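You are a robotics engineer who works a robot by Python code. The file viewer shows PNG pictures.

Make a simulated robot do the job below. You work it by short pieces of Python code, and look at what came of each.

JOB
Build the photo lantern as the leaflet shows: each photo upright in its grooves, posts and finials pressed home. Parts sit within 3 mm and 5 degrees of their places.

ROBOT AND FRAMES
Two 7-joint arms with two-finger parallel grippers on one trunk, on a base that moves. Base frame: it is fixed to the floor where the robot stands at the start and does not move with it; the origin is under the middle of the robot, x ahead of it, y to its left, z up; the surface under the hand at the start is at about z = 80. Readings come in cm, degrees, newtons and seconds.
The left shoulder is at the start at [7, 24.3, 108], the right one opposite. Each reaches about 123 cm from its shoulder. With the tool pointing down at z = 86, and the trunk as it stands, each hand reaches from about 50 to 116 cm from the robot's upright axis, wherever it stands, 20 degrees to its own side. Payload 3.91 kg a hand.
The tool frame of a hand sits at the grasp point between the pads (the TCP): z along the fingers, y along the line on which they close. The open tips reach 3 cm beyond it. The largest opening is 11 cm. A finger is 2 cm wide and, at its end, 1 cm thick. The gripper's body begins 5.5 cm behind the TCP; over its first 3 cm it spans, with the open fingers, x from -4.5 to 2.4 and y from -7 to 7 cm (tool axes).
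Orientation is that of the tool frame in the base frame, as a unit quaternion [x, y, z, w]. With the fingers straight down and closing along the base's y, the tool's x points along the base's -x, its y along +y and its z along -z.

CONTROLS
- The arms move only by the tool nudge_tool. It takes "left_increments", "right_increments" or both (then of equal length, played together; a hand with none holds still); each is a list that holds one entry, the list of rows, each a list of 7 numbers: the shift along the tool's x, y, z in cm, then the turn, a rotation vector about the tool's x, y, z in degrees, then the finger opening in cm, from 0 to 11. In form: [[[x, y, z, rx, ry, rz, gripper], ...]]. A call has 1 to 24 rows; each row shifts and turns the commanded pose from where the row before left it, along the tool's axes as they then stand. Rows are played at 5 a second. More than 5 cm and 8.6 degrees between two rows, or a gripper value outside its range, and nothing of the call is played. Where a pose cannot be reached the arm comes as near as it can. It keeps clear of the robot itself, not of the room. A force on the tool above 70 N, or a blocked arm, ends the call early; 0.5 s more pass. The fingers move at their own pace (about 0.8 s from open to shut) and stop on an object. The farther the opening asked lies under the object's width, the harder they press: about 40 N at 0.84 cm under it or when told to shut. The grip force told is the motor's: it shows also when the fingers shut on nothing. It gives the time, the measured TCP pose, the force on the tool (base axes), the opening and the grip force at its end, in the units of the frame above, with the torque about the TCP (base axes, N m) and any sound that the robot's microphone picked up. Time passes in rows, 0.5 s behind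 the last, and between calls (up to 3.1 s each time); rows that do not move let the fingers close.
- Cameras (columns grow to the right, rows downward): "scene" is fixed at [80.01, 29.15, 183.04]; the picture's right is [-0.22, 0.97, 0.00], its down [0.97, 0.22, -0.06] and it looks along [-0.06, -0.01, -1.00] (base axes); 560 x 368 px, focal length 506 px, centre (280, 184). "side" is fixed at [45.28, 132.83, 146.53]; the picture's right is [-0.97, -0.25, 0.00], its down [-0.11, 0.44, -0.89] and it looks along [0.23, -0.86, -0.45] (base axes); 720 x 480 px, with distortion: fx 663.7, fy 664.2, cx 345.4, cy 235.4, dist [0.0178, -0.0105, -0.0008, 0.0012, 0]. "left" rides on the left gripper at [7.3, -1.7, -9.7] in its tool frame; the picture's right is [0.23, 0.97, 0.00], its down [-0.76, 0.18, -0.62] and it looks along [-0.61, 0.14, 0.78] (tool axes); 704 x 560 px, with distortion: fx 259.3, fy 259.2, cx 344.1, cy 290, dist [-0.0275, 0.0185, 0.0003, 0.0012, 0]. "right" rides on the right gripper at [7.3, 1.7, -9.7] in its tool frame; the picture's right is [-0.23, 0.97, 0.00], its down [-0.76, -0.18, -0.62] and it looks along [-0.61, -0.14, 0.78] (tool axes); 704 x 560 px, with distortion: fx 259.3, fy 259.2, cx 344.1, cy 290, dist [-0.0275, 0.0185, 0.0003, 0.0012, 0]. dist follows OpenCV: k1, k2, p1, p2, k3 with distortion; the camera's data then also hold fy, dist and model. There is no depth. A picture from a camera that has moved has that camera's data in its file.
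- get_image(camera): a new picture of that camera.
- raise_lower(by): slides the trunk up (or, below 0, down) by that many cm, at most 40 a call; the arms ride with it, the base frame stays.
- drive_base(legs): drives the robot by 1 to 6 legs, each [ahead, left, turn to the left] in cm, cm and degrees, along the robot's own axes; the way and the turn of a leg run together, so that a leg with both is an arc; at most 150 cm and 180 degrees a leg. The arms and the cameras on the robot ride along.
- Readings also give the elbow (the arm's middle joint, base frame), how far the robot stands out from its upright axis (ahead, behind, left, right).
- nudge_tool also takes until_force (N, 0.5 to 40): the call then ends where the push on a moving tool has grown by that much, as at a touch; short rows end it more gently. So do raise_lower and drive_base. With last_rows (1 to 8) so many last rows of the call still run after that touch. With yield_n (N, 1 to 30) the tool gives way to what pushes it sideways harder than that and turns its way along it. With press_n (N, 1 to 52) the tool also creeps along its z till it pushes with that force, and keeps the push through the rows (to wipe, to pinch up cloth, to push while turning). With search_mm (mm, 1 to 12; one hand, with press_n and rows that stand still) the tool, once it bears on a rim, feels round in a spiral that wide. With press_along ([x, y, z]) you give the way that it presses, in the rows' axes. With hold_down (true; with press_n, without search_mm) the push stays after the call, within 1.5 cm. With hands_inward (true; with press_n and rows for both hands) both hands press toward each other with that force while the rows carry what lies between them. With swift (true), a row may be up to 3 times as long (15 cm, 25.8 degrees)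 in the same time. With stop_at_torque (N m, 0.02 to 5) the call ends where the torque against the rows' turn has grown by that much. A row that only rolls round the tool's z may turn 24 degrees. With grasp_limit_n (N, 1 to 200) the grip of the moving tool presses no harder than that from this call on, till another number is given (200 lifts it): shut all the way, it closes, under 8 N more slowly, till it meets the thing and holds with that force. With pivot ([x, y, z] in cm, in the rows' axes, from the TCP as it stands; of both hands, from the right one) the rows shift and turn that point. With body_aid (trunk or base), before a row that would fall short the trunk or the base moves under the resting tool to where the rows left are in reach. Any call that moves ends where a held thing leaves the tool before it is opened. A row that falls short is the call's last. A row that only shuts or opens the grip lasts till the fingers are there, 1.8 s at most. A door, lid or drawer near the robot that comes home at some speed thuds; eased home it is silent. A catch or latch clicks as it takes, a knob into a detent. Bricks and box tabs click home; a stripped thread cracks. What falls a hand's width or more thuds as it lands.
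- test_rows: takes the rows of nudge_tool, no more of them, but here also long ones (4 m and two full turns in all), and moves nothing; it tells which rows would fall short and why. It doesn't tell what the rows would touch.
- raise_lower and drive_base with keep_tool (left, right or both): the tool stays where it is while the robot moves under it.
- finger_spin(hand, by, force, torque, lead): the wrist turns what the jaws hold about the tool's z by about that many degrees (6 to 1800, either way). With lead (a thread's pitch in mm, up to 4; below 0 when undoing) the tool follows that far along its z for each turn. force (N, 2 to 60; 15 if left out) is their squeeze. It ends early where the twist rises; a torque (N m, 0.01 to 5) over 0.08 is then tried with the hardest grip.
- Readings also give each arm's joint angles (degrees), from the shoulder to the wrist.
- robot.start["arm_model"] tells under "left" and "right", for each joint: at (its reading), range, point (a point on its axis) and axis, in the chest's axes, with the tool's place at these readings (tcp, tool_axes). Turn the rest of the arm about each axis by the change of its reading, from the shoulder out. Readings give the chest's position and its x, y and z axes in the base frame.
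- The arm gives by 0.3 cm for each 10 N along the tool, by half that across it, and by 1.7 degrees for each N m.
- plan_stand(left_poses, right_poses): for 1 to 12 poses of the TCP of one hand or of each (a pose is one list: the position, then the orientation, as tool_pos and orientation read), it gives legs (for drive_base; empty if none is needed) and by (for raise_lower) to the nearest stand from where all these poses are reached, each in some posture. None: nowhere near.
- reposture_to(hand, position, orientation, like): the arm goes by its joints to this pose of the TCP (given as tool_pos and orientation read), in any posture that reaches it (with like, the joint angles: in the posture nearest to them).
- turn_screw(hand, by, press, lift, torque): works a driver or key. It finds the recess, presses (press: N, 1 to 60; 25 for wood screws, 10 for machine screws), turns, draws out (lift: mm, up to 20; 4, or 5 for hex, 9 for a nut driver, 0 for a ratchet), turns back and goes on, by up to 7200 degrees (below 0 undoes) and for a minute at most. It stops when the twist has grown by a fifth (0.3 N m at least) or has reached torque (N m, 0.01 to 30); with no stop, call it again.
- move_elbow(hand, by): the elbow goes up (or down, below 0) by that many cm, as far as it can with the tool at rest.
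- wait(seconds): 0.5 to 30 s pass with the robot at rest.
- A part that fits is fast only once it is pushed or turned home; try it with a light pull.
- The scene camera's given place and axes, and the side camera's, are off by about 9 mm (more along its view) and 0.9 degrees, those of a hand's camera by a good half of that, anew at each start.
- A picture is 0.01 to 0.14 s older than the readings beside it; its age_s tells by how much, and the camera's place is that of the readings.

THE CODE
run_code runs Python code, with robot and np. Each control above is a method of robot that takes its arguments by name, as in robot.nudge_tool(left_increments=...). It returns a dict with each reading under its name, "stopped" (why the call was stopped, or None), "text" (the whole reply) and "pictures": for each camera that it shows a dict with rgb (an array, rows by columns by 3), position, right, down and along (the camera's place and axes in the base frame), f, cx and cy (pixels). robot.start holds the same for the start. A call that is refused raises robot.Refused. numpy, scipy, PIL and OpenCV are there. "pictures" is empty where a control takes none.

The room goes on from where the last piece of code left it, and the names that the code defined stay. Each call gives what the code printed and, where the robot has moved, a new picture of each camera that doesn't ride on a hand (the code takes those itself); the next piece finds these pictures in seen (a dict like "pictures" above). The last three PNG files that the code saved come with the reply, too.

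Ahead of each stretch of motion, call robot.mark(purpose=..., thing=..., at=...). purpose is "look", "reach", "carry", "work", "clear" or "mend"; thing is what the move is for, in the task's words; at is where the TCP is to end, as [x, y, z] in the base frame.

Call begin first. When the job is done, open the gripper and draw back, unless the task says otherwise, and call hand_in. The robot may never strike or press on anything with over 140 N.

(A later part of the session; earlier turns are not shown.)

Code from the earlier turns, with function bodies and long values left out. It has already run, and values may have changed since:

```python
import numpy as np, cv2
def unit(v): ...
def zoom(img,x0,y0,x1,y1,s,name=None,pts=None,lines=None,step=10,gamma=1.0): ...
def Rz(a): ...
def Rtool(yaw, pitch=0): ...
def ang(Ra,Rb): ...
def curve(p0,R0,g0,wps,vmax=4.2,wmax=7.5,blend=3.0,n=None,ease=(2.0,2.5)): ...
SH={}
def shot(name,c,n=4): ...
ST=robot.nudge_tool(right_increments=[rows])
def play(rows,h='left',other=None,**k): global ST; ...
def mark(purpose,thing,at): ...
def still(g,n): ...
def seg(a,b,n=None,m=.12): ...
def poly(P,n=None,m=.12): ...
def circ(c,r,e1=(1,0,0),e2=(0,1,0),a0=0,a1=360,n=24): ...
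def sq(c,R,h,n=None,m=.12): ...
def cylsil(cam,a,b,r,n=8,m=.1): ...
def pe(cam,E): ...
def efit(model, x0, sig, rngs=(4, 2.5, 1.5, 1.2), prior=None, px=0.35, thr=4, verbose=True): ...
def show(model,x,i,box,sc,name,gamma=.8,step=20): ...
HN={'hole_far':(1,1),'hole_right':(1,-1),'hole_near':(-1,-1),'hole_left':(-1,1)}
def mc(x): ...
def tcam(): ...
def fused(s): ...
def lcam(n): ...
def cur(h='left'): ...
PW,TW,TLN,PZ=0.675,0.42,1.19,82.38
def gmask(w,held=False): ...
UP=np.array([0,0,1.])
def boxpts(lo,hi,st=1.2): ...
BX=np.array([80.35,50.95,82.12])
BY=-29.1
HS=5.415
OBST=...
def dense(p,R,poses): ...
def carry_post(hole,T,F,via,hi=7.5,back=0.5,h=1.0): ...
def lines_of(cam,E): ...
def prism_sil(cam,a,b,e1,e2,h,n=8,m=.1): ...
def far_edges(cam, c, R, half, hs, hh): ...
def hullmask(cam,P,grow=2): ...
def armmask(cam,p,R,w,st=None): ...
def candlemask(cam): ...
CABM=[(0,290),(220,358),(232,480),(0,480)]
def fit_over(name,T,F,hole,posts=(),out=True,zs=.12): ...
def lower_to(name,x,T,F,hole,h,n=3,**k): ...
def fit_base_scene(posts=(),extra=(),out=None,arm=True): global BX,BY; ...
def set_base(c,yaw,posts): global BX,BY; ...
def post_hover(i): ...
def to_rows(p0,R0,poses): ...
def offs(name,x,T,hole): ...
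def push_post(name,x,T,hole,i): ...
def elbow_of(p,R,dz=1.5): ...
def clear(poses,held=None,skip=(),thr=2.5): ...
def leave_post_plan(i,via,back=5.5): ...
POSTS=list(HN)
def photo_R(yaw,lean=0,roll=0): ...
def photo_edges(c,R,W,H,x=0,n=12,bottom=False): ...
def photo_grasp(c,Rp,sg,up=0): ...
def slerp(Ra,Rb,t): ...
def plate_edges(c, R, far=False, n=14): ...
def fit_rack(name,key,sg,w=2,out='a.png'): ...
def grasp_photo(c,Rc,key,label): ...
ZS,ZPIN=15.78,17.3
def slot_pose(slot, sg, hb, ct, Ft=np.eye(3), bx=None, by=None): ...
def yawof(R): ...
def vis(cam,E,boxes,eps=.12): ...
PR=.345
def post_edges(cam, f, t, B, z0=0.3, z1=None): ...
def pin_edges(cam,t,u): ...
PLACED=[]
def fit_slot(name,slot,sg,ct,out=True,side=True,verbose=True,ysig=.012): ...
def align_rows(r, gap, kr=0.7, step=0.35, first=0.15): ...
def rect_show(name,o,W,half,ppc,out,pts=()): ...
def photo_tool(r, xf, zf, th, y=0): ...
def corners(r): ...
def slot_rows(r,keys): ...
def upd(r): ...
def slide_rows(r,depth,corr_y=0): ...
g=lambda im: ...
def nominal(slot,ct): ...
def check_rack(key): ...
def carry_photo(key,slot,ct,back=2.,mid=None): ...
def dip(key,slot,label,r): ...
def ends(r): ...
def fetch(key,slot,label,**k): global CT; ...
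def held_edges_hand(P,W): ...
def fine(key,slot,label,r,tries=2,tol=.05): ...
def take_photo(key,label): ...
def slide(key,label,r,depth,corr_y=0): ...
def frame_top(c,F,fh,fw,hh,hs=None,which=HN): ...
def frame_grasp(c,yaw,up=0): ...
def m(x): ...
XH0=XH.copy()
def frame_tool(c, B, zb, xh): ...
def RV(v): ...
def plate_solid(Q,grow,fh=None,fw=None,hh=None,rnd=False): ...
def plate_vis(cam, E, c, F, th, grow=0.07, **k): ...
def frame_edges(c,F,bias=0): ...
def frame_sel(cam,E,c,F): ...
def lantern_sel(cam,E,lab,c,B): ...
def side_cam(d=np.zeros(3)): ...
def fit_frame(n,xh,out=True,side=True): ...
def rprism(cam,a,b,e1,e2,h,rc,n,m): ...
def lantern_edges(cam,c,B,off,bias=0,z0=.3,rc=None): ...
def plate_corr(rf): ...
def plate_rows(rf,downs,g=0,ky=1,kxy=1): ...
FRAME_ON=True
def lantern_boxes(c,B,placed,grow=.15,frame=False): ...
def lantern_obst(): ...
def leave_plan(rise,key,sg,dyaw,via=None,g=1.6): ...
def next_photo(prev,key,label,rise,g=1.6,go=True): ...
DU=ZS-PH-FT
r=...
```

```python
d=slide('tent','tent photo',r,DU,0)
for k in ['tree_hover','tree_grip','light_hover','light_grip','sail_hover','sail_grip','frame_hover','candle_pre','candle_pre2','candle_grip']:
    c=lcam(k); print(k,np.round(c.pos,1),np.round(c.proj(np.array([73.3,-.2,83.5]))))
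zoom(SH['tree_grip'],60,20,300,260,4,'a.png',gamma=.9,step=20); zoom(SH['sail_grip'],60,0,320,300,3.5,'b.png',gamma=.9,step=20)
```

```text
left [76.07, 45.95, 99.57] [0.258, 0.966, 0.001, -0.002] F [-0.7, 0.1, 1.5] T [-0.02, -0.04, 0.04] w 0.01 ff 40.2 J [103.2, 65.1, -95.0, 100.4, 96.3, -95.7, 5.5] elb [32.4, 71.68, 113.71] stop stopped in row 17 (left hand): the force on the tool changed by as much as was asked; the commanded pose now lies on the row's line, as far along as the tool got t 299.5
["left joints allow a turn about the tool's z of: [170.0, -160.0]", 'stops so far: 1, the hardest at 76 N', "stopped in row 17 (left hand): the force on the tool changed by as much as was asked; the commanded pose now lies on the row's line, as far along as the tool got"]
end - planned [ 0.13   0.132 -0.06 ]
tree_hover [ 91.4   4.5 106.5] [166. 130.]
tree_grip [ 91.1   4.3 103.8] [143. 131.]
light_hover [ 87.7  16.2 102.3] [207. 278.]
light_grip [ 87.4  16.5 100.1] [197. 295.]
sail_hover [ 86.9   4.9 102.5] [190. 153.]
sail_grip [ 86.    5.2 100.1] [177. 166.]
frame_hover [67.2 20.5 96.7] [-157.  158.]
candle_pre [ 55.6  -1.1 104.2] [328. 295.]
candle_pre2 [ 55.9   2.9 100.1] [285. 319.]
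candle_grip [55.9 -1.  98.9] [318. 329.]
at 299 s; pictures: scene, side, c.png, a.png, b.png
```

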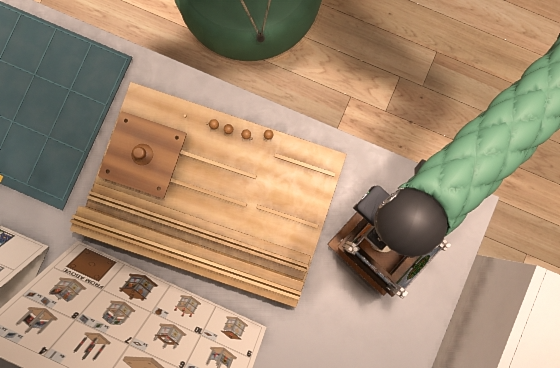

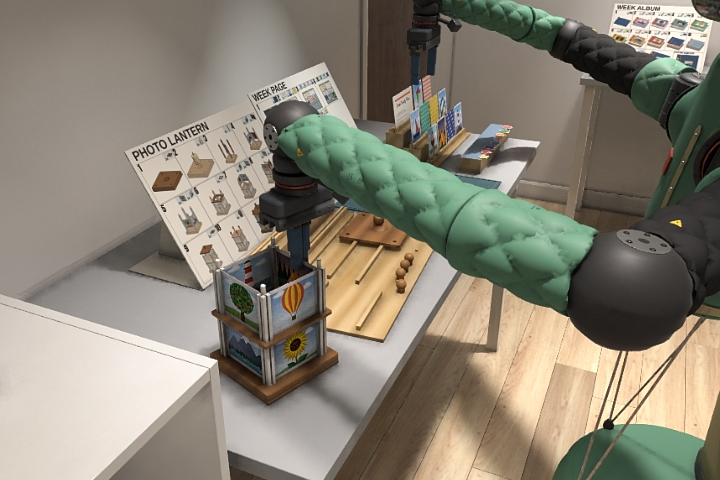

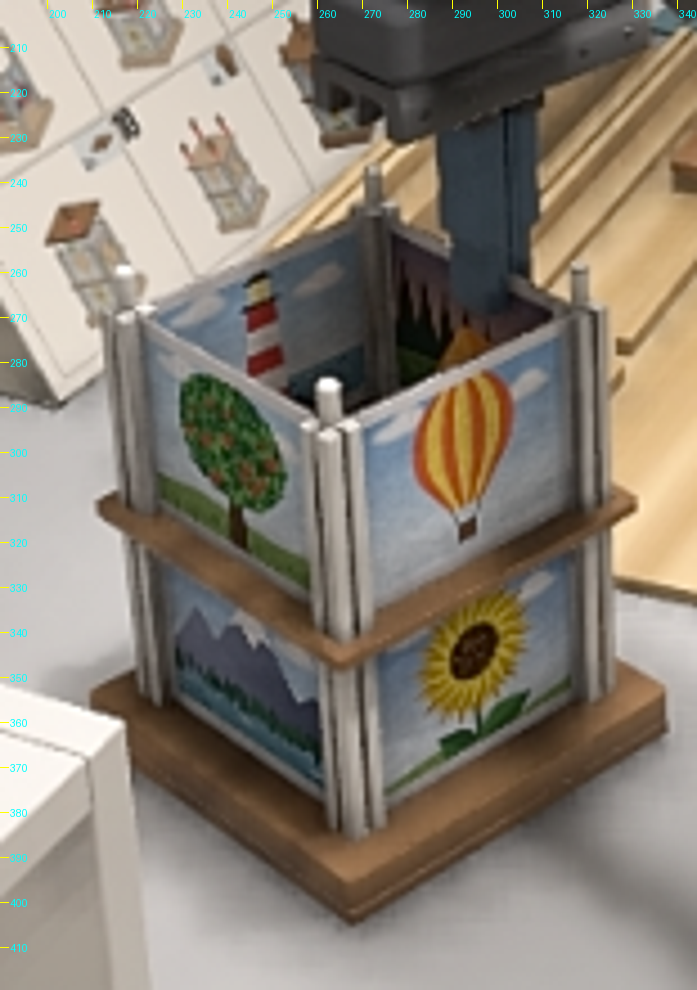

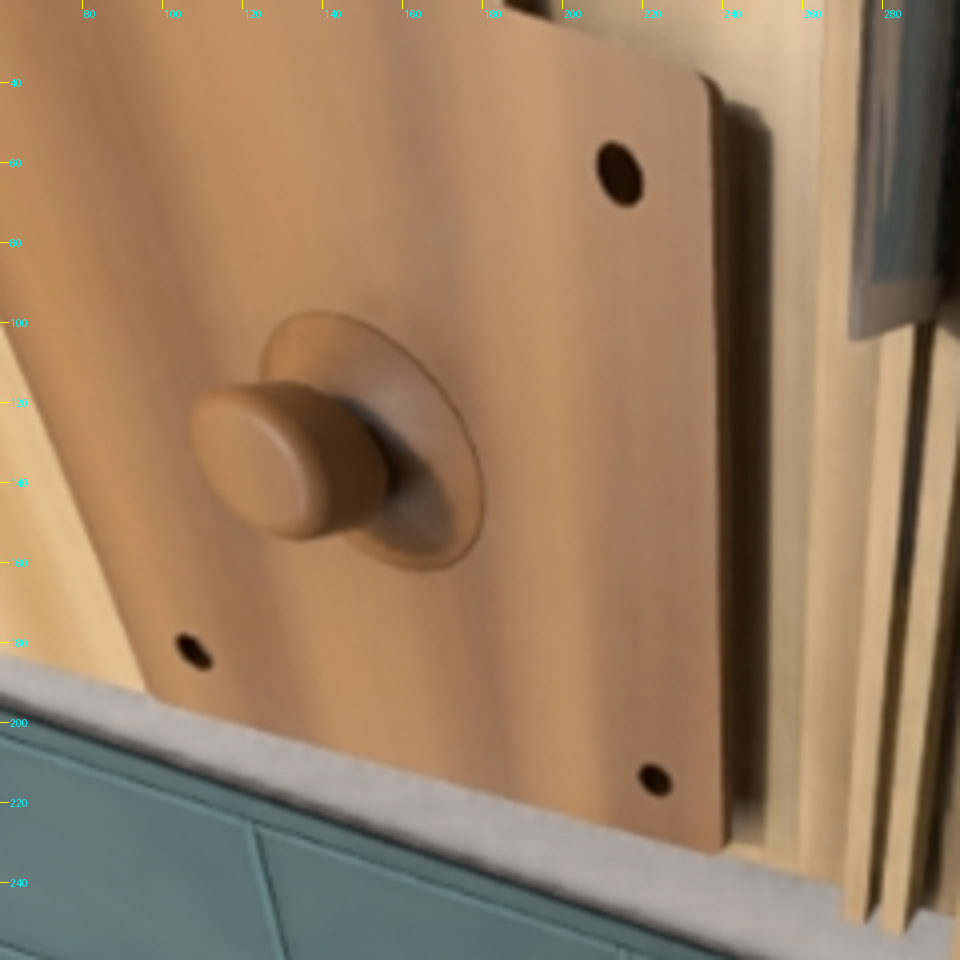

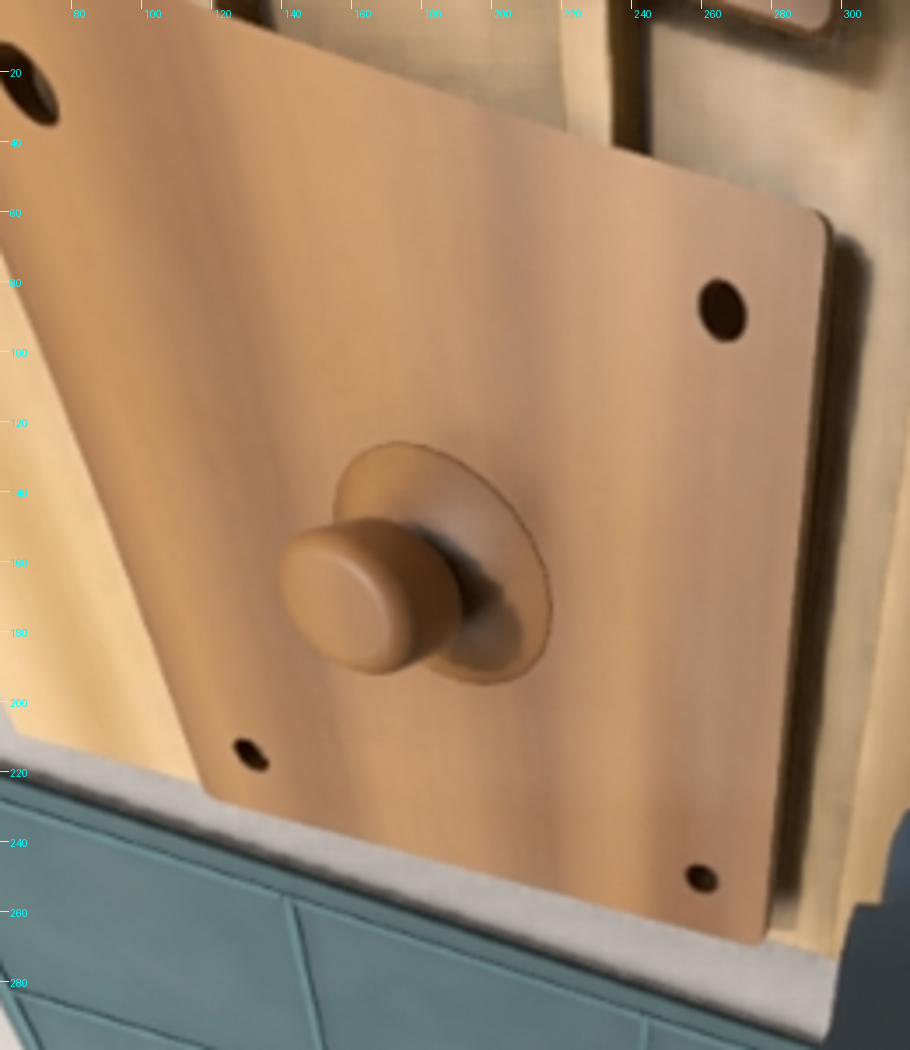

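```python
PLACED.append(('right',1)); set_base([79.78,50.3,82.18],-29.85,POSTS); lantern_obst()
def roof_top(c,F,rh,hr,n=20):
    return np.vstack([sq(c,F,rh,n,.07)]+[circ(c+F@np.array([a*HS,b*HS,0]),hr,F[:,0],F[:,1],n=14) for a,b in HN.values()])
for n in ['sail_grip','tree_grip','sail_hover','light_hover','tree_hover']:
    cam=lcam(n)
    def m(x):
        c=np.r_[x[:2],x[3]]; E=roof_top(c,Rz(x[2]),x[4],x[5]); K=np.vstack(cylsil(cam,c+UP*.9,c+UP*(x[7]-.3),x[6],6)); v=unit((c-cam.pos)*[1,1,0])
        T=circ(c+UP*(x[7]-.1),x[6]-.08,v,np.cross(UP,v),-50,50,8); S=circ(c+UP*.03,x[8],v,np.cross(UP,v),90,270,12)
        return [(SH[n],cam,np.vstack([E,K,T,S]),gmask(2))]
    x=efit(m,np.array([73.3,-.2,-5.5,82.34,6.95,.42,1.1,2.5,2.1]),[.5,.5,1,.3,.3,.1,.3,.6,.4],rngs=(5,3,1.5,1.2))
    if n=='sail_grip': show(m,x,0,(40,0,320,300),3.5,'a.png')
```

```text
fit [(153, 0.11)] x [73.178 -0.25  -5.661 82.354  6.985  0.396  1.175  2.877  2.2  ] sd [0.008 0.003 0.029 0.01  0.005 0.003 0.006 0.015 0.007]
fit [(141, 0.1)] x [73.216 -0.377 -5.658 82.37   6.988  0.39   1.176  2.898  2.207] sd [0.014 0.005 0.036 0.017 0.007 0.004 0.007 0.015 0.009]
fit [(156, 0.09)] x [73.355 -0.245 -5.577 82.357  6.981  0.394  1.177  2.829  2.203] sd [0.009 0.004 0.031 0.012 0.005 0.003 0.007 0.018 0.008]
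fit [(123, 0.09)] x [73.226 -0.184 -5.648 82.313  6.986  0.37   1.164  2.964  2.215] sd [0.018 0.018 0.054 0.023 0.01  0.006 0.01  0.022 0.013]
fit [(153, 0.12)] x [73.278 -0.153 -5.713 82.442  6.984  0.387  1.176  2.825  2.205] sd [0.014 0.004 0.035 0.018 0.006 0.004 0.007 0.022 0.01 ]
at 299 s; pictures: a.png
```

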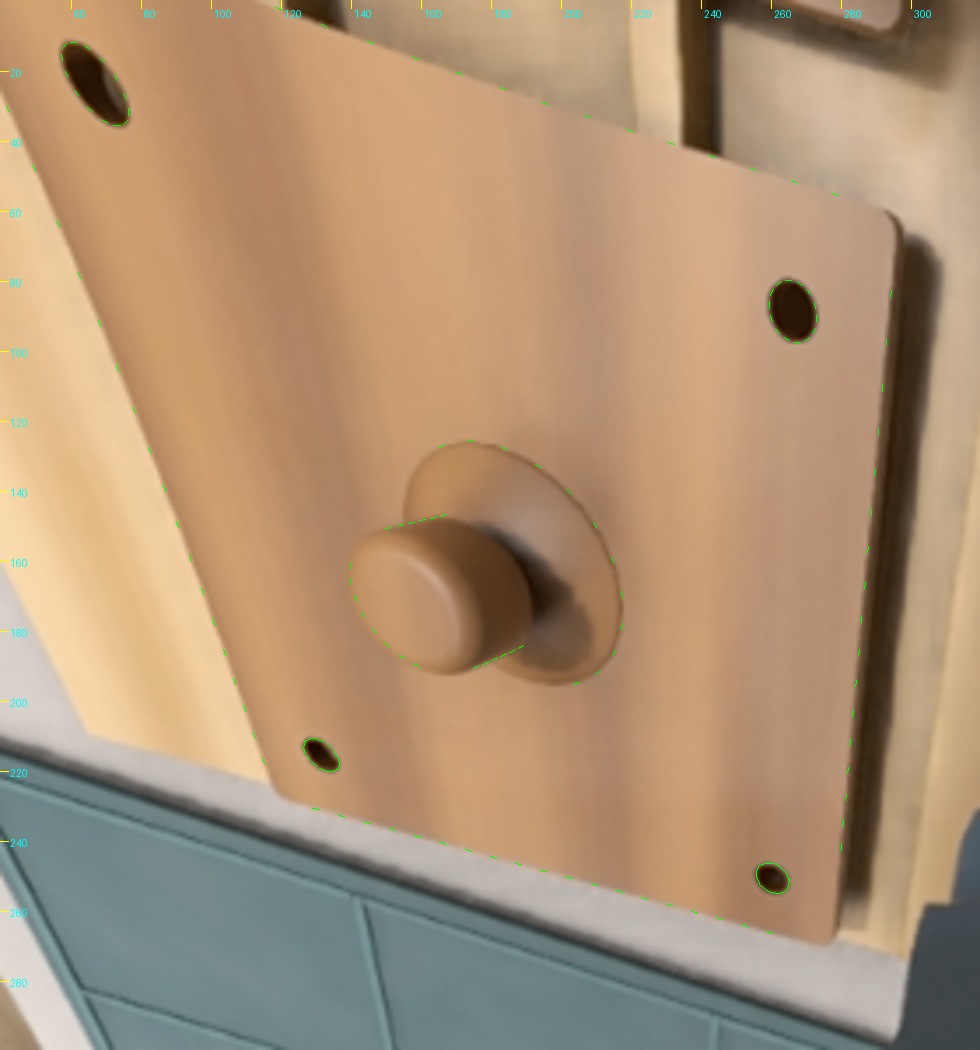

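```python
import copy
_PL,_FO,_BX,_BY=list(PLACED),FRAME_ON,BX.copy(),BY
PLACED[:]=_PL[:4]; FRAME_ON=False; BX=np.array([79.7,50.35,82.18]); BY=-29.5
_efit=efit
for keep in ([0,1],[1,2,3],[0,1,2,3]):
    def efit(m,*a,**k):
        k['verbose']=False; return _efit(lambda x:[e for i,e in enumerate(m(x)) if i in keep],*a,**k)
    for n in ('frame_low','frame_over'):
        print(keep,n); t=fit_frame(n,XH0*[1,1,0,1,1,1]+[0,0,1.58,0,0,0],out=False); print(plate_corr(t))
efit=_efit; PLACED[:]=_PL; FRAME_ON=_FO; BX=_BX; BY=_BY
```

```text
[0, 1] frame_low
hole_far post - hole [ 0.011  0.016 -0.608]
hole_right post - hole [-0.002  0.018 -0.728]
hole_near post - hole [ 0.004  0.047 -0.694]
hole_left post - hole [ 0.009  0.046 -0.574]
(array([ 0.006,  0.032, -0.651]), np.float64(-0.10156528000657396))
[0, 1] frame_over
hole_far post - hole [-0.206 -0.05  -2.995]
hole_right post - hole [-0.229 -0.057 -3.091]
hole_near post - hole [-0.209 -0.033 -3.068]
hole_left post - hole [-0.209 -0.027 -2.971]
(array([-0.213, -0.042, -3.031]), np.float64(-0.09221100622861567))
[1, 2, 3] frame_low
hole_far post - hole [-0.184  0.196 -0.47 ]
hole_right post - hole [-0.228  0.186 -0.589]
hole_near post - hole [-0.218  0.236 -0.58 ]
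hole_left post - hole [-0.197  0.231 -0.461]
(array([-0.206,  0.212, -0.525]), np.float64(-0.19898800122430427))
[1, 2, 3] frame_over
hole_far post - hole [-0.305 -0.006 -3.116]
hole_right post - hole [-0.222 -0.01  -3.207]
hole_near post - hole [-0.249 -0.112 -3.25 ]
hole_left post - hole [-0.307 -0.106 -3.158]
(array([-0.271, -0.059, -3.183]), np.float64(0.45488900152251516))
[0, 1, 2, 3] frame_low
hole_far post - hole [ 0.044  0.012 -0.626]
hole_right post - hole [-0.004  0.009 -0.735]
hole_near post - hole [ 0.006  0.042 -0.708]
hole_left post - hole [ 0.018  0.054 -0.6  ]
(array([ 0.016,  0.029, -0.667]), np.float64(-0.1790928020519572))
[0, 1, 2, 3] frame_over
hole_far post - hole [-0.264 -0.065 -3.12 ]
hole_right post - hole [-0.22  -0.091 -3.235]
hole_near post - hole [-0.209 -0.151 -3.223]
hole_left post - hole [-0.288 -0.147 -3.108]
(array([-0.245, -0.114, -3.172]), np.float64(0.3496578973349908))
at 299 s; pictures: none, as the robot has not moved
```

```python
RH,RHR,KR,KH,RT=6.985,.40,1.18,2.87,.6
RCEN=np.array([73.25,-.24,82.36]); RYAW=-5.65
def roof_grasp(c,yaw,up=0): return c+Rz(yaw)@np.array([-.35,0,0])+[0,0,3.8+up], Rtool(yaw,0)
OBST['parts']=(RCEN-[0,0,.9],Rz(RYAW),np.array([7,7,.9])); OBST['knob']=(RCEN+[0,0,1.45],np.eye(3),np.array([1.2,1.2,1.45]))
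p,R=cur(); B=Rz(BY); hov,Rg=roof_grasp(RCEN,RYAW,3.3)
p1=p+[0,0,3.6]
ra=still(1.6,1)+to_rows(p,R,curve(p,R,1.6,[(p1,R,1.6)],ease=(2,1)))
m1=p1-B[:,1]*6+[0,0,1]
b=curve(p1,R,1.6,[(m1,R,2),(hov+[0,2,4],slerp(R,Rg,.96),4.2),(hov,Rg,4.2)],blend=4,ease=(1.5,3),wmax=8)
best=clear(dense(p1,R,b)); rb=to_rows(p1,R,b); print(len(ra),len(rb),hov)
t=robot.test_rows(left_increments=[ra+rb]); print(t['text'][:300])
if min(v[0] for v in best.values())>1 and 'every row is in reach' in t['text']:
    mark('clear','tent photo',p1); play(ra)
    mark('reach','roof',hov); play(rb); print(cur()[0]-hov,ang(cur()[1],Rg))
    n='roof_hover'; shot(n,'left'); cam=lcam(n)
    def m(x): return [(SH[n],cam,roof_top(np.r_[x[:2],x[3]],Rz(x[2]),RH,RHR),gmask(4.2))]
    XR=efit(m,np.r_[RCEN[:2],RYAW,RCEN[2]],[.5,.5,1,.3],rngs=(6,3,1.5,1.2)); show(m,XR,0,(140,60,560,380),2.4,'a.png')
    zoom(shot('tmp','side',6),190,200,345,420,4.5,'c.png',gamma=.8)
    xs=fit_base_scene(POSTS,out='b.png')
```

```text
clearances {('fing', 'ph_right'): (2.4, 0), ('fing', 'knob'): (1.45, 27)} of 28
3 14 [72.902 -0.206 89.46 ]
every row is in reach
left [76.12, 45.78, 102.97] [0.258, 0.966, 0.001, -0.002] F [-0.3, -0.5, 0.8] T [0.03, 0.0, 0.04] w 1.58 ff 0.1 J [104.6, 64.4, -93.3, 99.6, 97.5, -98.5, 5.6] elb [32.89, 71.38, 114.41] stop None t 300.8
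["left joints allow a turn about the tool's z of: [170.0, -160.0]", 'stops so far: 1, the hardest at 76 N']
left [73.05, -0.34, 89.11] [0.047, 0.999, 0.001, -0.003] F [-0.1, 0.3, -0.8] T [0.0, 0.02, -0.01] w 4.11 ff 0.0 J [96.7, 28.8, -97.3, 104.6, 94.4, -84.4, 70.0] elb [55.89, 46.79, 113.42] stop None t 304.5
["left joints allow a turn about the tool's z of: [240.0, -100.0]", 'stops so far: 1, the hardest at 76 N']
[ 0.265 -0.051 -0.328] 0.4634268922831325
fit [(84, 0.13)] x [73.177 -0.062 -5.626 82.217] sd [0.003 0.004 0.032 0.008]
fit [(81, 0.41)] x [ 79.52   50.198 -28.963] sd [0.016 0.016 0.166]
at 305 s; pictures: scene, side, a.png, c.png, b.png
```

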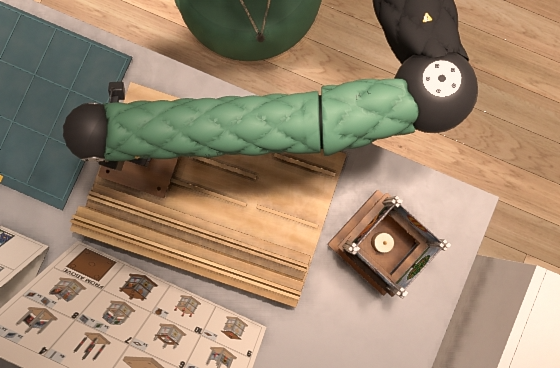

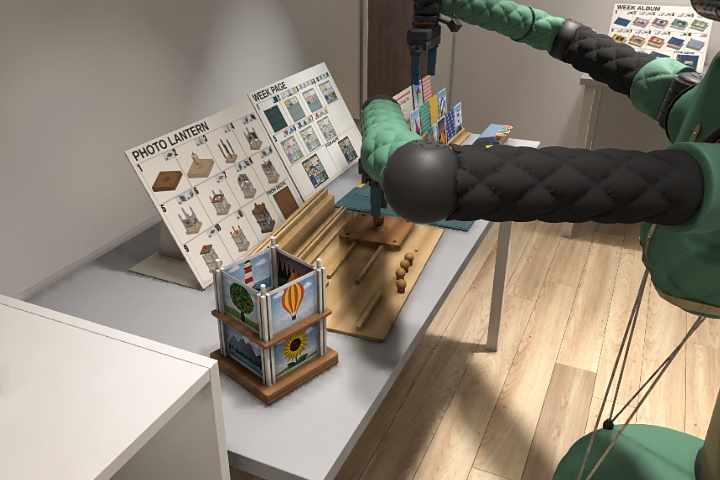

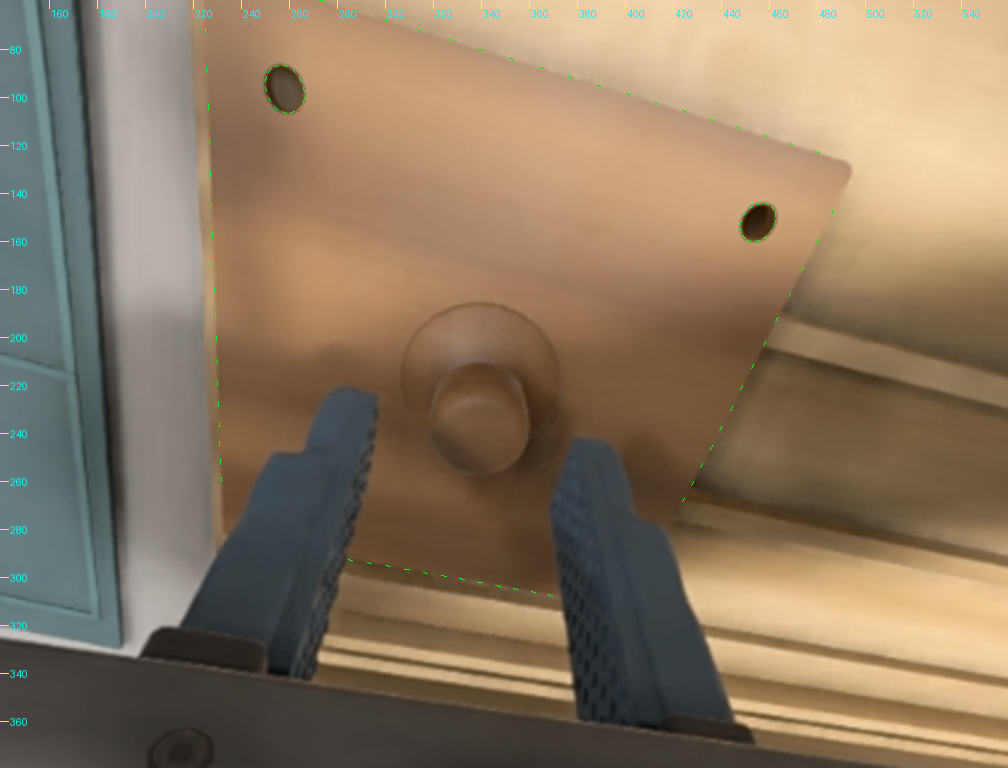

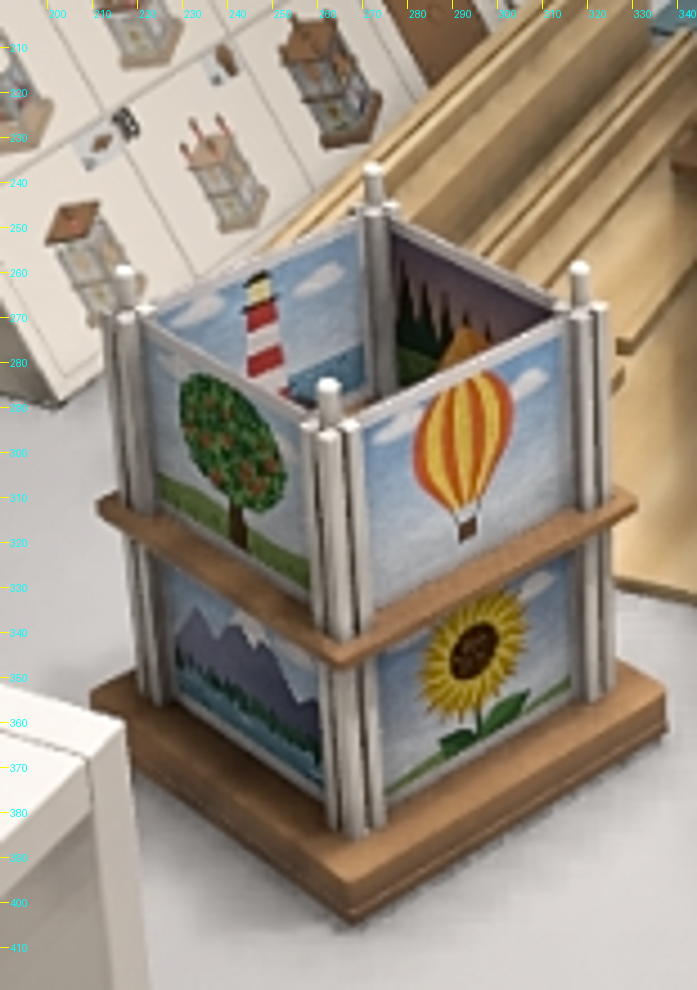

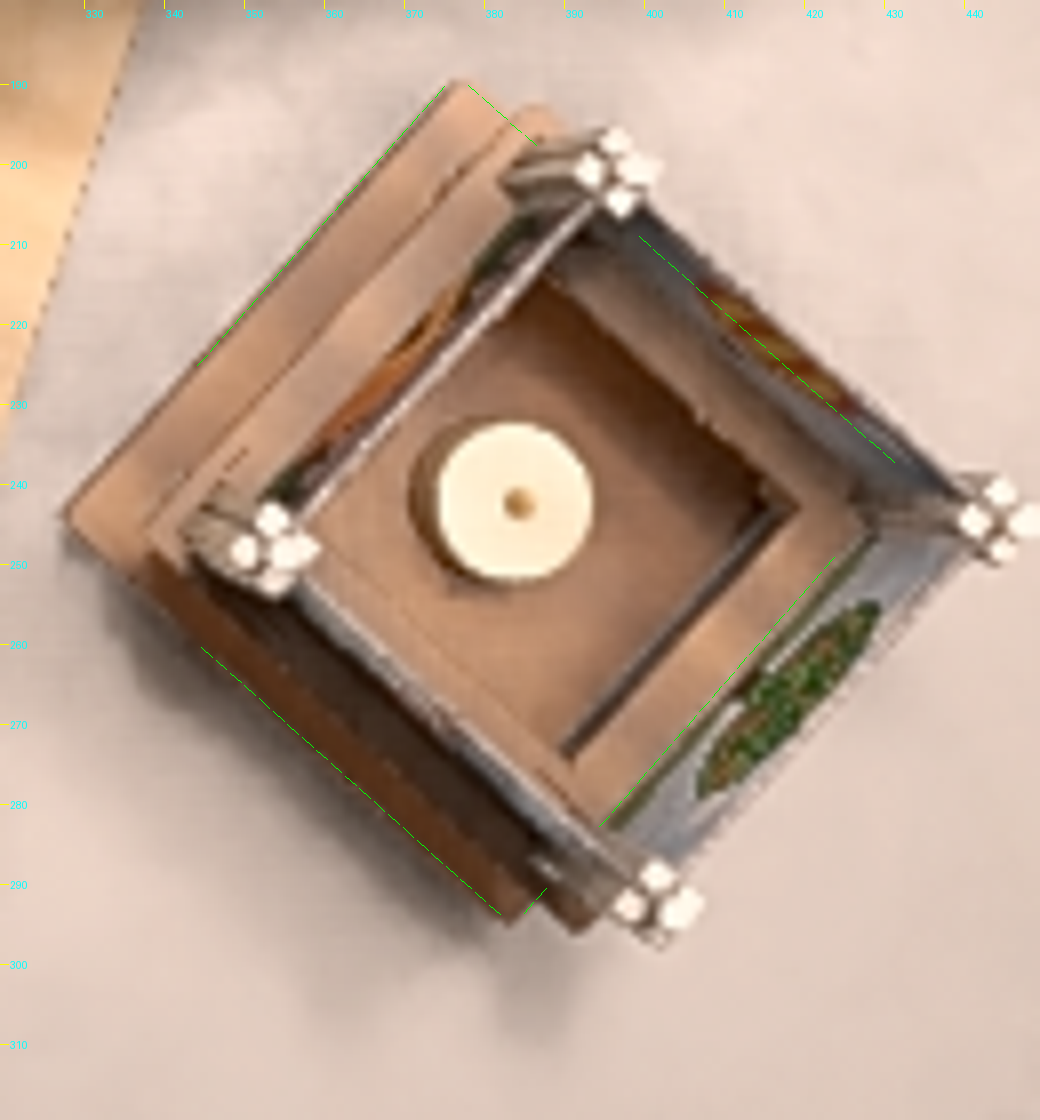

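```python
p,R=cur(); q,Rg=roof_grasp(np.r_[XR[:2],XR[3]],XR[2]); q[2]+=.05; d=q-p; print(d,ang(R,Rg))
poses=[(np.r_[q[:2],p[2]+d[2]*t],Rg,4.2) for t in(.25,.6,.85,1)]
mark('reach','roof',q); play(to_rows(p,R,poses),until_force=5)
if ST['stopped'] is None:
    play(still(0,1)); shot('roof_grip','left')
    def fit_held_roof(n,x0,out='a.png'):
        tc=tcam()
        def m(x): return [(SH[n],tc,roof_top(x[:3],RV(x[3:6]),RH,RHR),gmask(2.4))]
        x=efit(m,x0,[.5,.5,.5,2,2,2],rngs=(6,3,1.5,1.2)); show(m,x,0,(140,20,600,380),2.2,out); return x
    XRH=fit_held_roof('roof_grip',np.array([-.35,0,3.85,0,0,0]))
```

```text
[-0.338  0.229 -3.065] 0.4475636074803957
left [72.57, -0.15, 86.43] [0.051, 0.999, 0.002, 0.002] F [0.2, -0.1, -1.3] T [0.03, 0.02, 0.03] w 4.11 ff 0.0 J [95.5, 29.0, -98.8, 105.6, 92.3, -82.7, 70.2] elb [55.8, 47.34, 112.01] stop None t 306.3
["left joints allow a turn about the tool's z of: [240.0, -100.0]", 'stops so far: 1, the hardest at 76 N']
left [72.47, -0.09, 86.43] [0.051, 0.999, -0.002, 0.002] F [0.4, 0.0, -0.3] T [0.01, 0.01, 0.0] w 2.27 ff 40.1 J [95.3, 29.2, -98.7, 105.6, 92.2, -82.4, 70.1] elb [55.94, 47.51, 112.33] stop None t 307.1
["left joints allow a turn about the tool's z of: [240.0, -100.0]", 'stops so far: 1, the hardest at 76 N']
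fit [(86, 0.13)] x [-0.4    0.005  3.969  0.075  0.332 -0.227] sd [0.003 0.007 0.006 0.133 0.081 0.028]
at 307 s; pictures: scene, side, a.png
```

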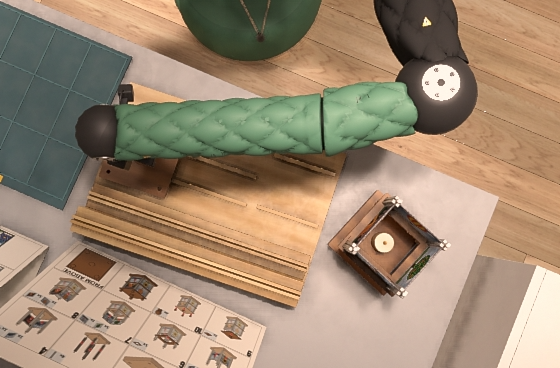

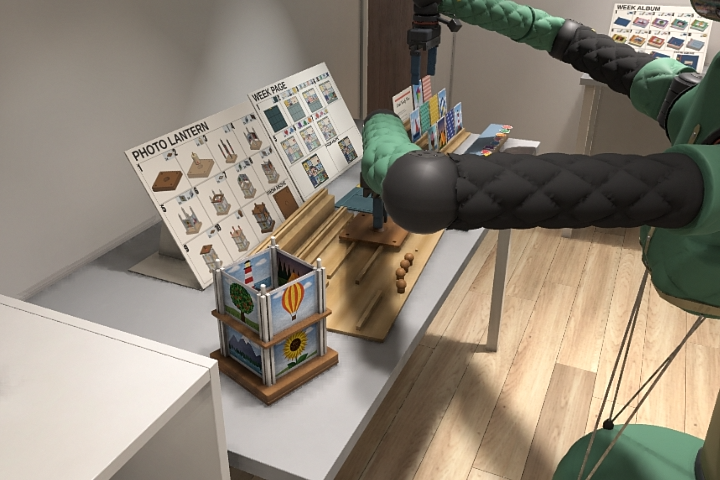

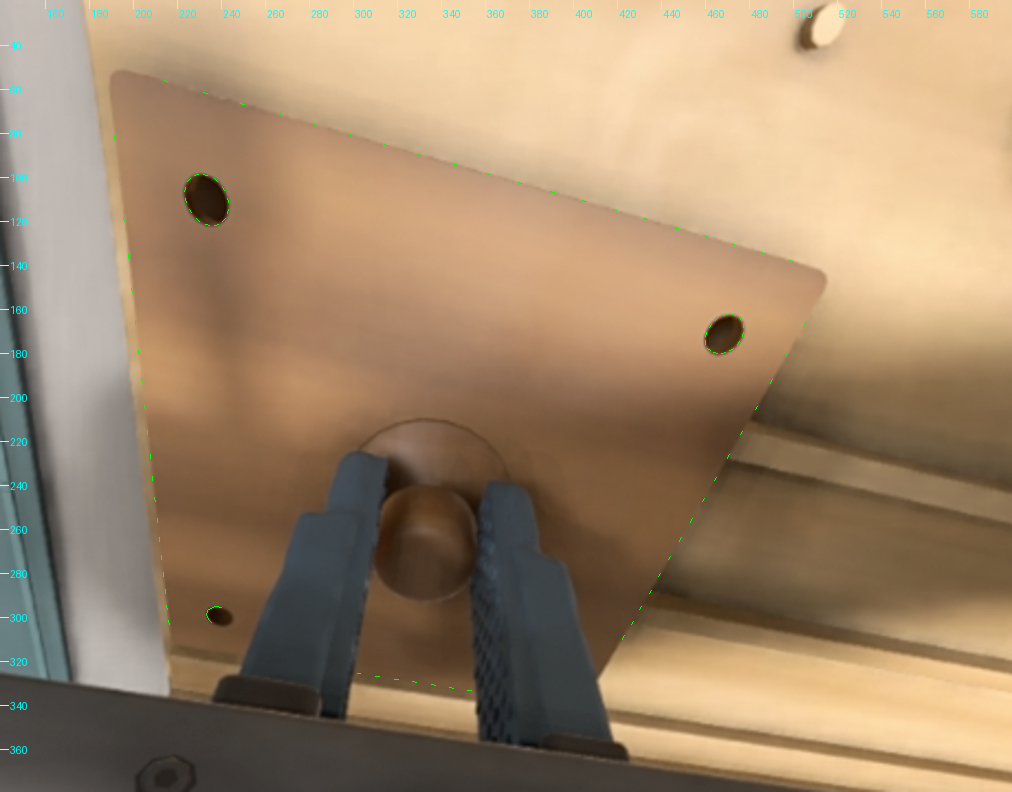

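```python
def roof_tool(c,B,zb,xh):
    R=B@np.diag([-1.,1,-1])@RV(xh[3:6]).T; return c+B[:,2]*(zb+RT)-R@xh[:3],R
p,R=cur(); B=Rz(BY); xh=XRH*[1,1,1,0,0,1]
q,Rq=roof_tool(BX,B,ZPIN+1.0,xh)
wps=[(p+[0,0,4],R,0),(np.r_[p[:2]+[2,18],q[2]+1.5],slerp(R,Rq,.45),0),(q+[0,0,2],Rq,0),(q,Rq,0)]
b=curve(p,R,0,wps,blend=6,ease=(3,3.5),vmax=4)
RPs=boxpts([xh[0]-RH,xh[1]-RH,xh[2]],[xh[0]+RH,xh[1]+RH,xh[2]+RT],.7)
best=clear(dense(p,R,b),held=(RPs,2.4),skip=('tray','parts','knob')); rows=to_rows(p,R,b); print(len(rows),q)
t=robot.test_rows(left_increments=[rows]); print(t['text'][:200])
if min(v[0] for v in best.values())>.8 and 'every row is in reach' in t['text']:
    mark('carry','roof',q); play(rows); print(cur()[0]-q,ang(cur()[1],Rq))
    shot('roof_over','left'); shot('roof_over_sd','side',6); shot('roof_over_sc','scene',6)
    zoom(SH['roof_over'],150,0,570,250,2.8,'a.png',gamma=.8,step=20)
    zoom(SH['roof_over_sd'],185,190,345,340,6,'c.png',gamma=.8)
```

```text
clearances {('held', 'rack1'): (1.6, 1), ('held', 'hole_far'): (0.9, 37), ('held', 'hole_right'): (0.9, 37), ('held', 'hole_left'): (0.9, 37), ('held', 'hole_near'): (0.9, 37)} of 38
19 [ 79.432  50.496 105.049]
every row is in reach
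left [79.21, 50.4, 105.29] [0.26, 0.966, 0.002, -0.001] F [-0.3, -0.5, -1.5] T [-0.01, 0.02, 0.0] w 2.27 ff 39.7 J [105.4, 63.4, -92.4, 92.1, 96.9, -100.7, -0.8] elb [33.8, 70.91, 114.99] stop None t 311.8
["left joints allow a turn about the tool's z of: [170.0, -170.0]", 'stops so far: 1, the hardest at 76 N']
[-0.037 -0.047  0.207] 0.2560525944560267
at 312 s; pictures: scene, side, a.png, c.png
```

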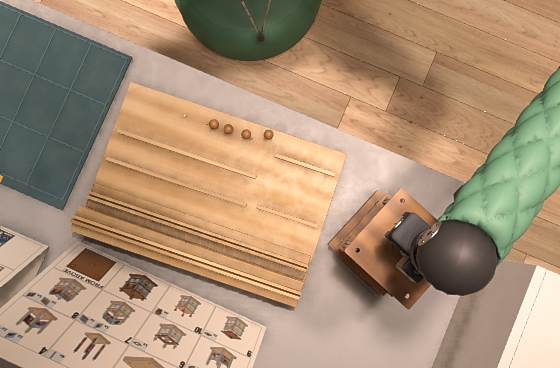

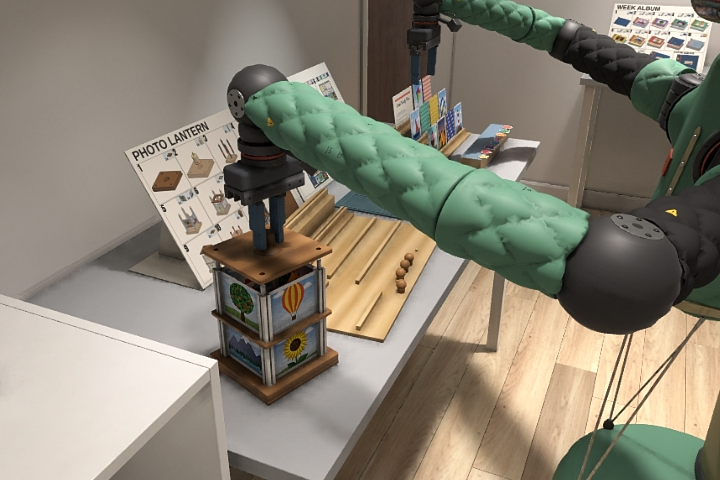

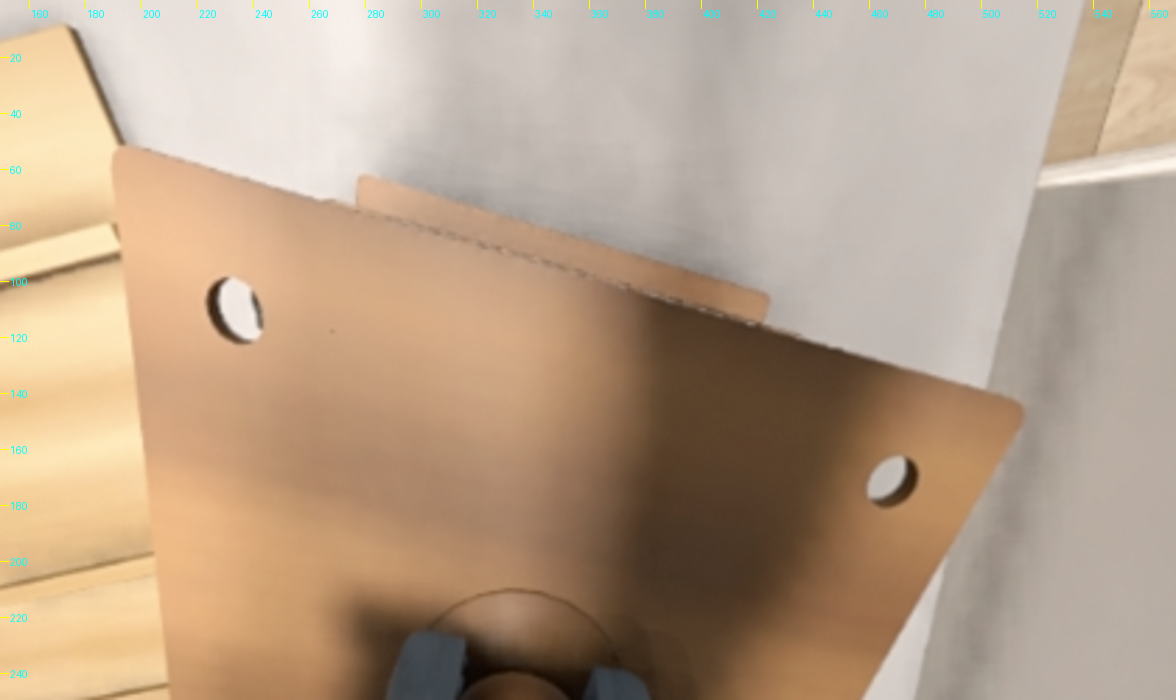

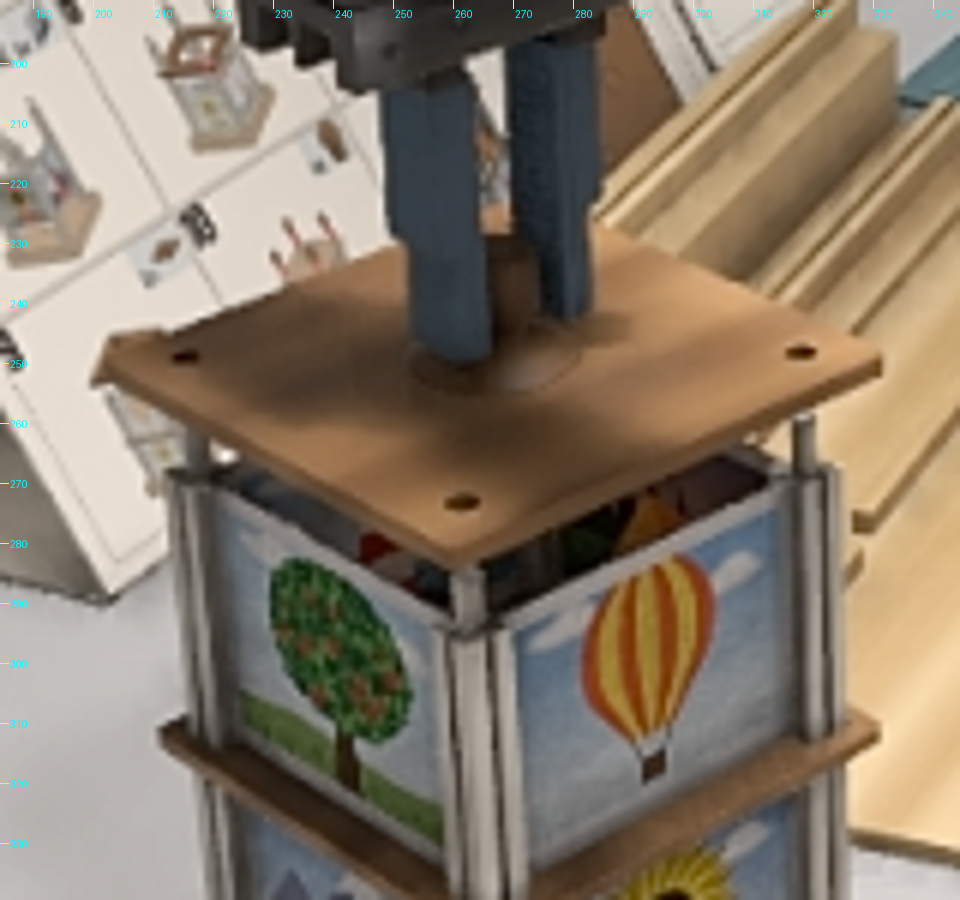

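```python
def roof_edges(c,F,bias=0):
    T=np.vstack([sq(c,F,RH+bias,24,.07)]+[circ(c+F@np.array([a*HS,b*HS,0]),RHR-bias,F[:,0],F[:,1],n=16) for a,b in HN.values()])
    Bt=T.copy(); Bt[:,:3]+=F[:,2]*RT; return np.vstack([T,Bt])
RK=dict(fh=RH,fw=-1,hh=RHR,rnd=True)
def roof_sel(cam,E,c,F):
    n=len(E)//2; u,nn=pe(cam,E); sep=np.abs(((u[n:]-u[:n])*nn[:n]).sum(1))
    wall=plate_vis(cam,E[n:],c,F,RT*.9,grow=-.004,**RK)
    return np.r_[~wall|(sep>2.2),wall&(sep>1.0)]
def lantern_edges2(cam,c,B,off,bias=0,pb=0):
    E=[];lab=[]
    for i,(k,(a,b)) in enumerate(HN.items()):
        f=c+B@np.array([a*HS,b*HS,0]); t=c+B@np.array([a*HS+off[2*i],b*HS+off[2*i+1],ZS]); u=unit(t-f)
        e=np.vstack(rprism(cam,f+u*.3,t,B[:,0],B[:,1],PW+bias,.02,30,.02)); E.append(e); lab+=[k]*len(e)
        v=unit(np.cross(np.cross(u,t-cam.pos),u))
        e=np.vstack([circ(t+u*(ZPIN-ZS-.07),PR+pb,v,np.cross(u,v),-80,80,11)]+cylsil(cam,t+u*.1,t+u*(ZPIN-ZS-.1),PR+pb,5,.12)); E.append(e); lab+=[k+'pin']*len(e)
    P=[c+B@np.array([a*7.47,b*7.47,0]) for a,b in((1,1),(-1,1),(-1,-1),(1,-1))]
    e=np.vstack([poly(P,20,.06)]+[seg(c+B@np.array([-7.05,s*7.47,0]),c+B@np.array([-6.3,s*7.47,0]),7,0) for s in(1,-1)]); E.append(e); lab+=['base']*len(e)
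    return np.vstack(E),np.array(lab)
def fit_roof(n,xh,out=True,side=True,pins=True,show_D=True):
    p,R=fused(SH[n]); cam=lcam(n); sd=SH.get(n+'_sd') if side else None
    x0=np.r_[BX[:2],82.18,BY,0,0,xh,np.zeros(8),0,0,0,0,0]; sig=np.r_[.5,.5,.1,1.5,.14,.14,.1,.1,.15,1,1,1,np.full(8,.015),.3,.3,.3,.015,.01]
    def geo(x): return x[:3],RV([x[4],x[5],0])@Rz(x[3]),p+R@x[6:9],R@RV(x[9:12])
    x=x0.copy()
    for it,rg in enumerate(((5,3,2),(2,1.5),(1.5,1.2,1))):
        c,B,fc,F=geo(x); S={}
        for key,cm in(('h',cam),('s',side_cam(x[20:23]))):
            E,lab=lantern_edges2(cm,c,B,x[12:20]); Ef=roof_edges(fc,F); ok=plate_vis(cm,E,fc,F,RT,.07 if key=='h' else .2,**RK)
            bx=lantern_boxes(c,B,PLACED,grow=.06,frame=True)
            for k in set(lab):
                i=lab==k; ok[i]&=vis(cm,E[i],[b for kk,v in bx.items() if kk!=k and not(k.endswith('pin') and kk==k[:-3]) for b in v])
            if key=='h' and (it==0 or not pins): ok&=lab=='base'
            s2=roof_sel(cm,Ef,fc,F)&vis(cm,Ef,[b for k,v in lantern_boxes(c,B,[],grow=.05).items() for b in v])
            if key=='h':
                Q=(Ef[:,:3]-fc)@F; s2&=~((Q[:,0]>RH-.01)&(Q[:,1]>-4.2)&(Q[:,1]<3))
            S[key]=(ok,s2); 
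            if key=='h': npin=(ok&np.char.endswith(lab,'pin')).sum()
        smk=[hullmask(side_cam(x[20:23]),p+P@R.T,2) for P in(boxpts([-1.5,-2.8,-6],[1.1,2.8,3.5],1.3),boxpts([-4.5,-7,-12],[2.6,7,-5.3],3))]+[[(190,240),(213,240),(213,250),(206,258),(190,258)]]
        def m(x):
            c,B,fc,F=geo(x); M=[(SH[n],cam,lantern_edges2(cam,c,B,x[12:20],0,x[23])[0][S['h'][0]],gmask(2.4)),(SH[n],cam,roof_edges(fc,F,x[24])[S['h'][1]],gmask(2.4))]
            if sd is not None:
                cm=side_cam(x[20:23]); M+=[(sd,cm,lantern_edges2(cm,c,B,x[12:20])[0][S['s'][0]],smk+[CABM]),(sd,cm,roof_edges(fc,F)[S['s'][1]],smk)]
            return M
        x=efit(m,x,np.full(len(x),50.),rngs=rg,prior=lambda x:(x-x0)/sig,verbose=it==2 and show_D)
    c,B,fc,F=geo(x); D={}
    for i,(k,(a,b)) in enumerate(HN.items()):
        t=c+B@np.array([a*HS+x[12+2*i],b*HS+x[13+2*i],ZPIN]); h=fc+F@np.array([-a*HS,b*HS,RT]); D[k]=B.T@(t-h)
        if show_D: print(k,'pin - hole',D[k])
    if out:
        show(m,x,0,(200,50,300,140),10,'a.png',step=10); show(m,x,0,(400,90,500,190),9,'b.png',step=10)
        if sd is not None: show(m,x,2,(185,220,345,410),5.5,'c.png',step=10)
    r=dict(x=x,D=D,p=p,R=R,c=c,B=B,fc=fc,F=F,xh=x[6:12],m=m); print('side',side,'pins',pins,npin,plate_corr(r)); return r
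print(np.shape(CABM))
if np.ndim(CABM)==3: CABM_=CABM; CABM=CABM[0]
fit_roof('roof_over',XRH,out=False,side=False,pins=False,show_D=False); fit_roof('roof_over',XRH,out=False,side=False,show_D=False)
rr=fit_roof('roof_over',XRH)
```

```text
(4, 2)
side False pins False 0 (array([-0.042, -0.016, -1.102]), np.float64(-0.0060994686015871874))
side False pins True 3 (array([-0.026,  0.03 , -1.118]), np.float64(0.00382296128879693))
fit [(28, 0.19), (101, 0.13), (196, 0.14), (164, 0.1)] x [ 79.713  50.291  82.238 -29.799   0.008  -0.02   -0.416  -0.012   3.97   -0.109   0.301  -0.202  -0.001  -0.001  -0.      0.      0.006   0.007
  -0.003  -0.004  -0.02    0.104   0.135   0.001  -0.012] sd [0.008 0.013 0.021 0.064 0.068 0.056 0.004 0.004 0.005 0.058 0.045 0.029 0.014 0.013 0.015 0.015 0.013 0.013 0.014 0.013 0.024 0.057 0.034 0.014
 0.002]
hole_far pin - hole [-0.056  0.013 -1.134]
hole_right pin - hole [-0.05   0.014 -1.077]
hole_near pin - hole [-0.045  0.016 -1.162]
hole_left pin - hole [-0.058  0.005 -1.219]
side True pins True 2 (array([-0.052,  0.012, -1.148]), np.float64(0.032249476064158615))
at 312 s; pictures: a.png, b.png, c.png
```

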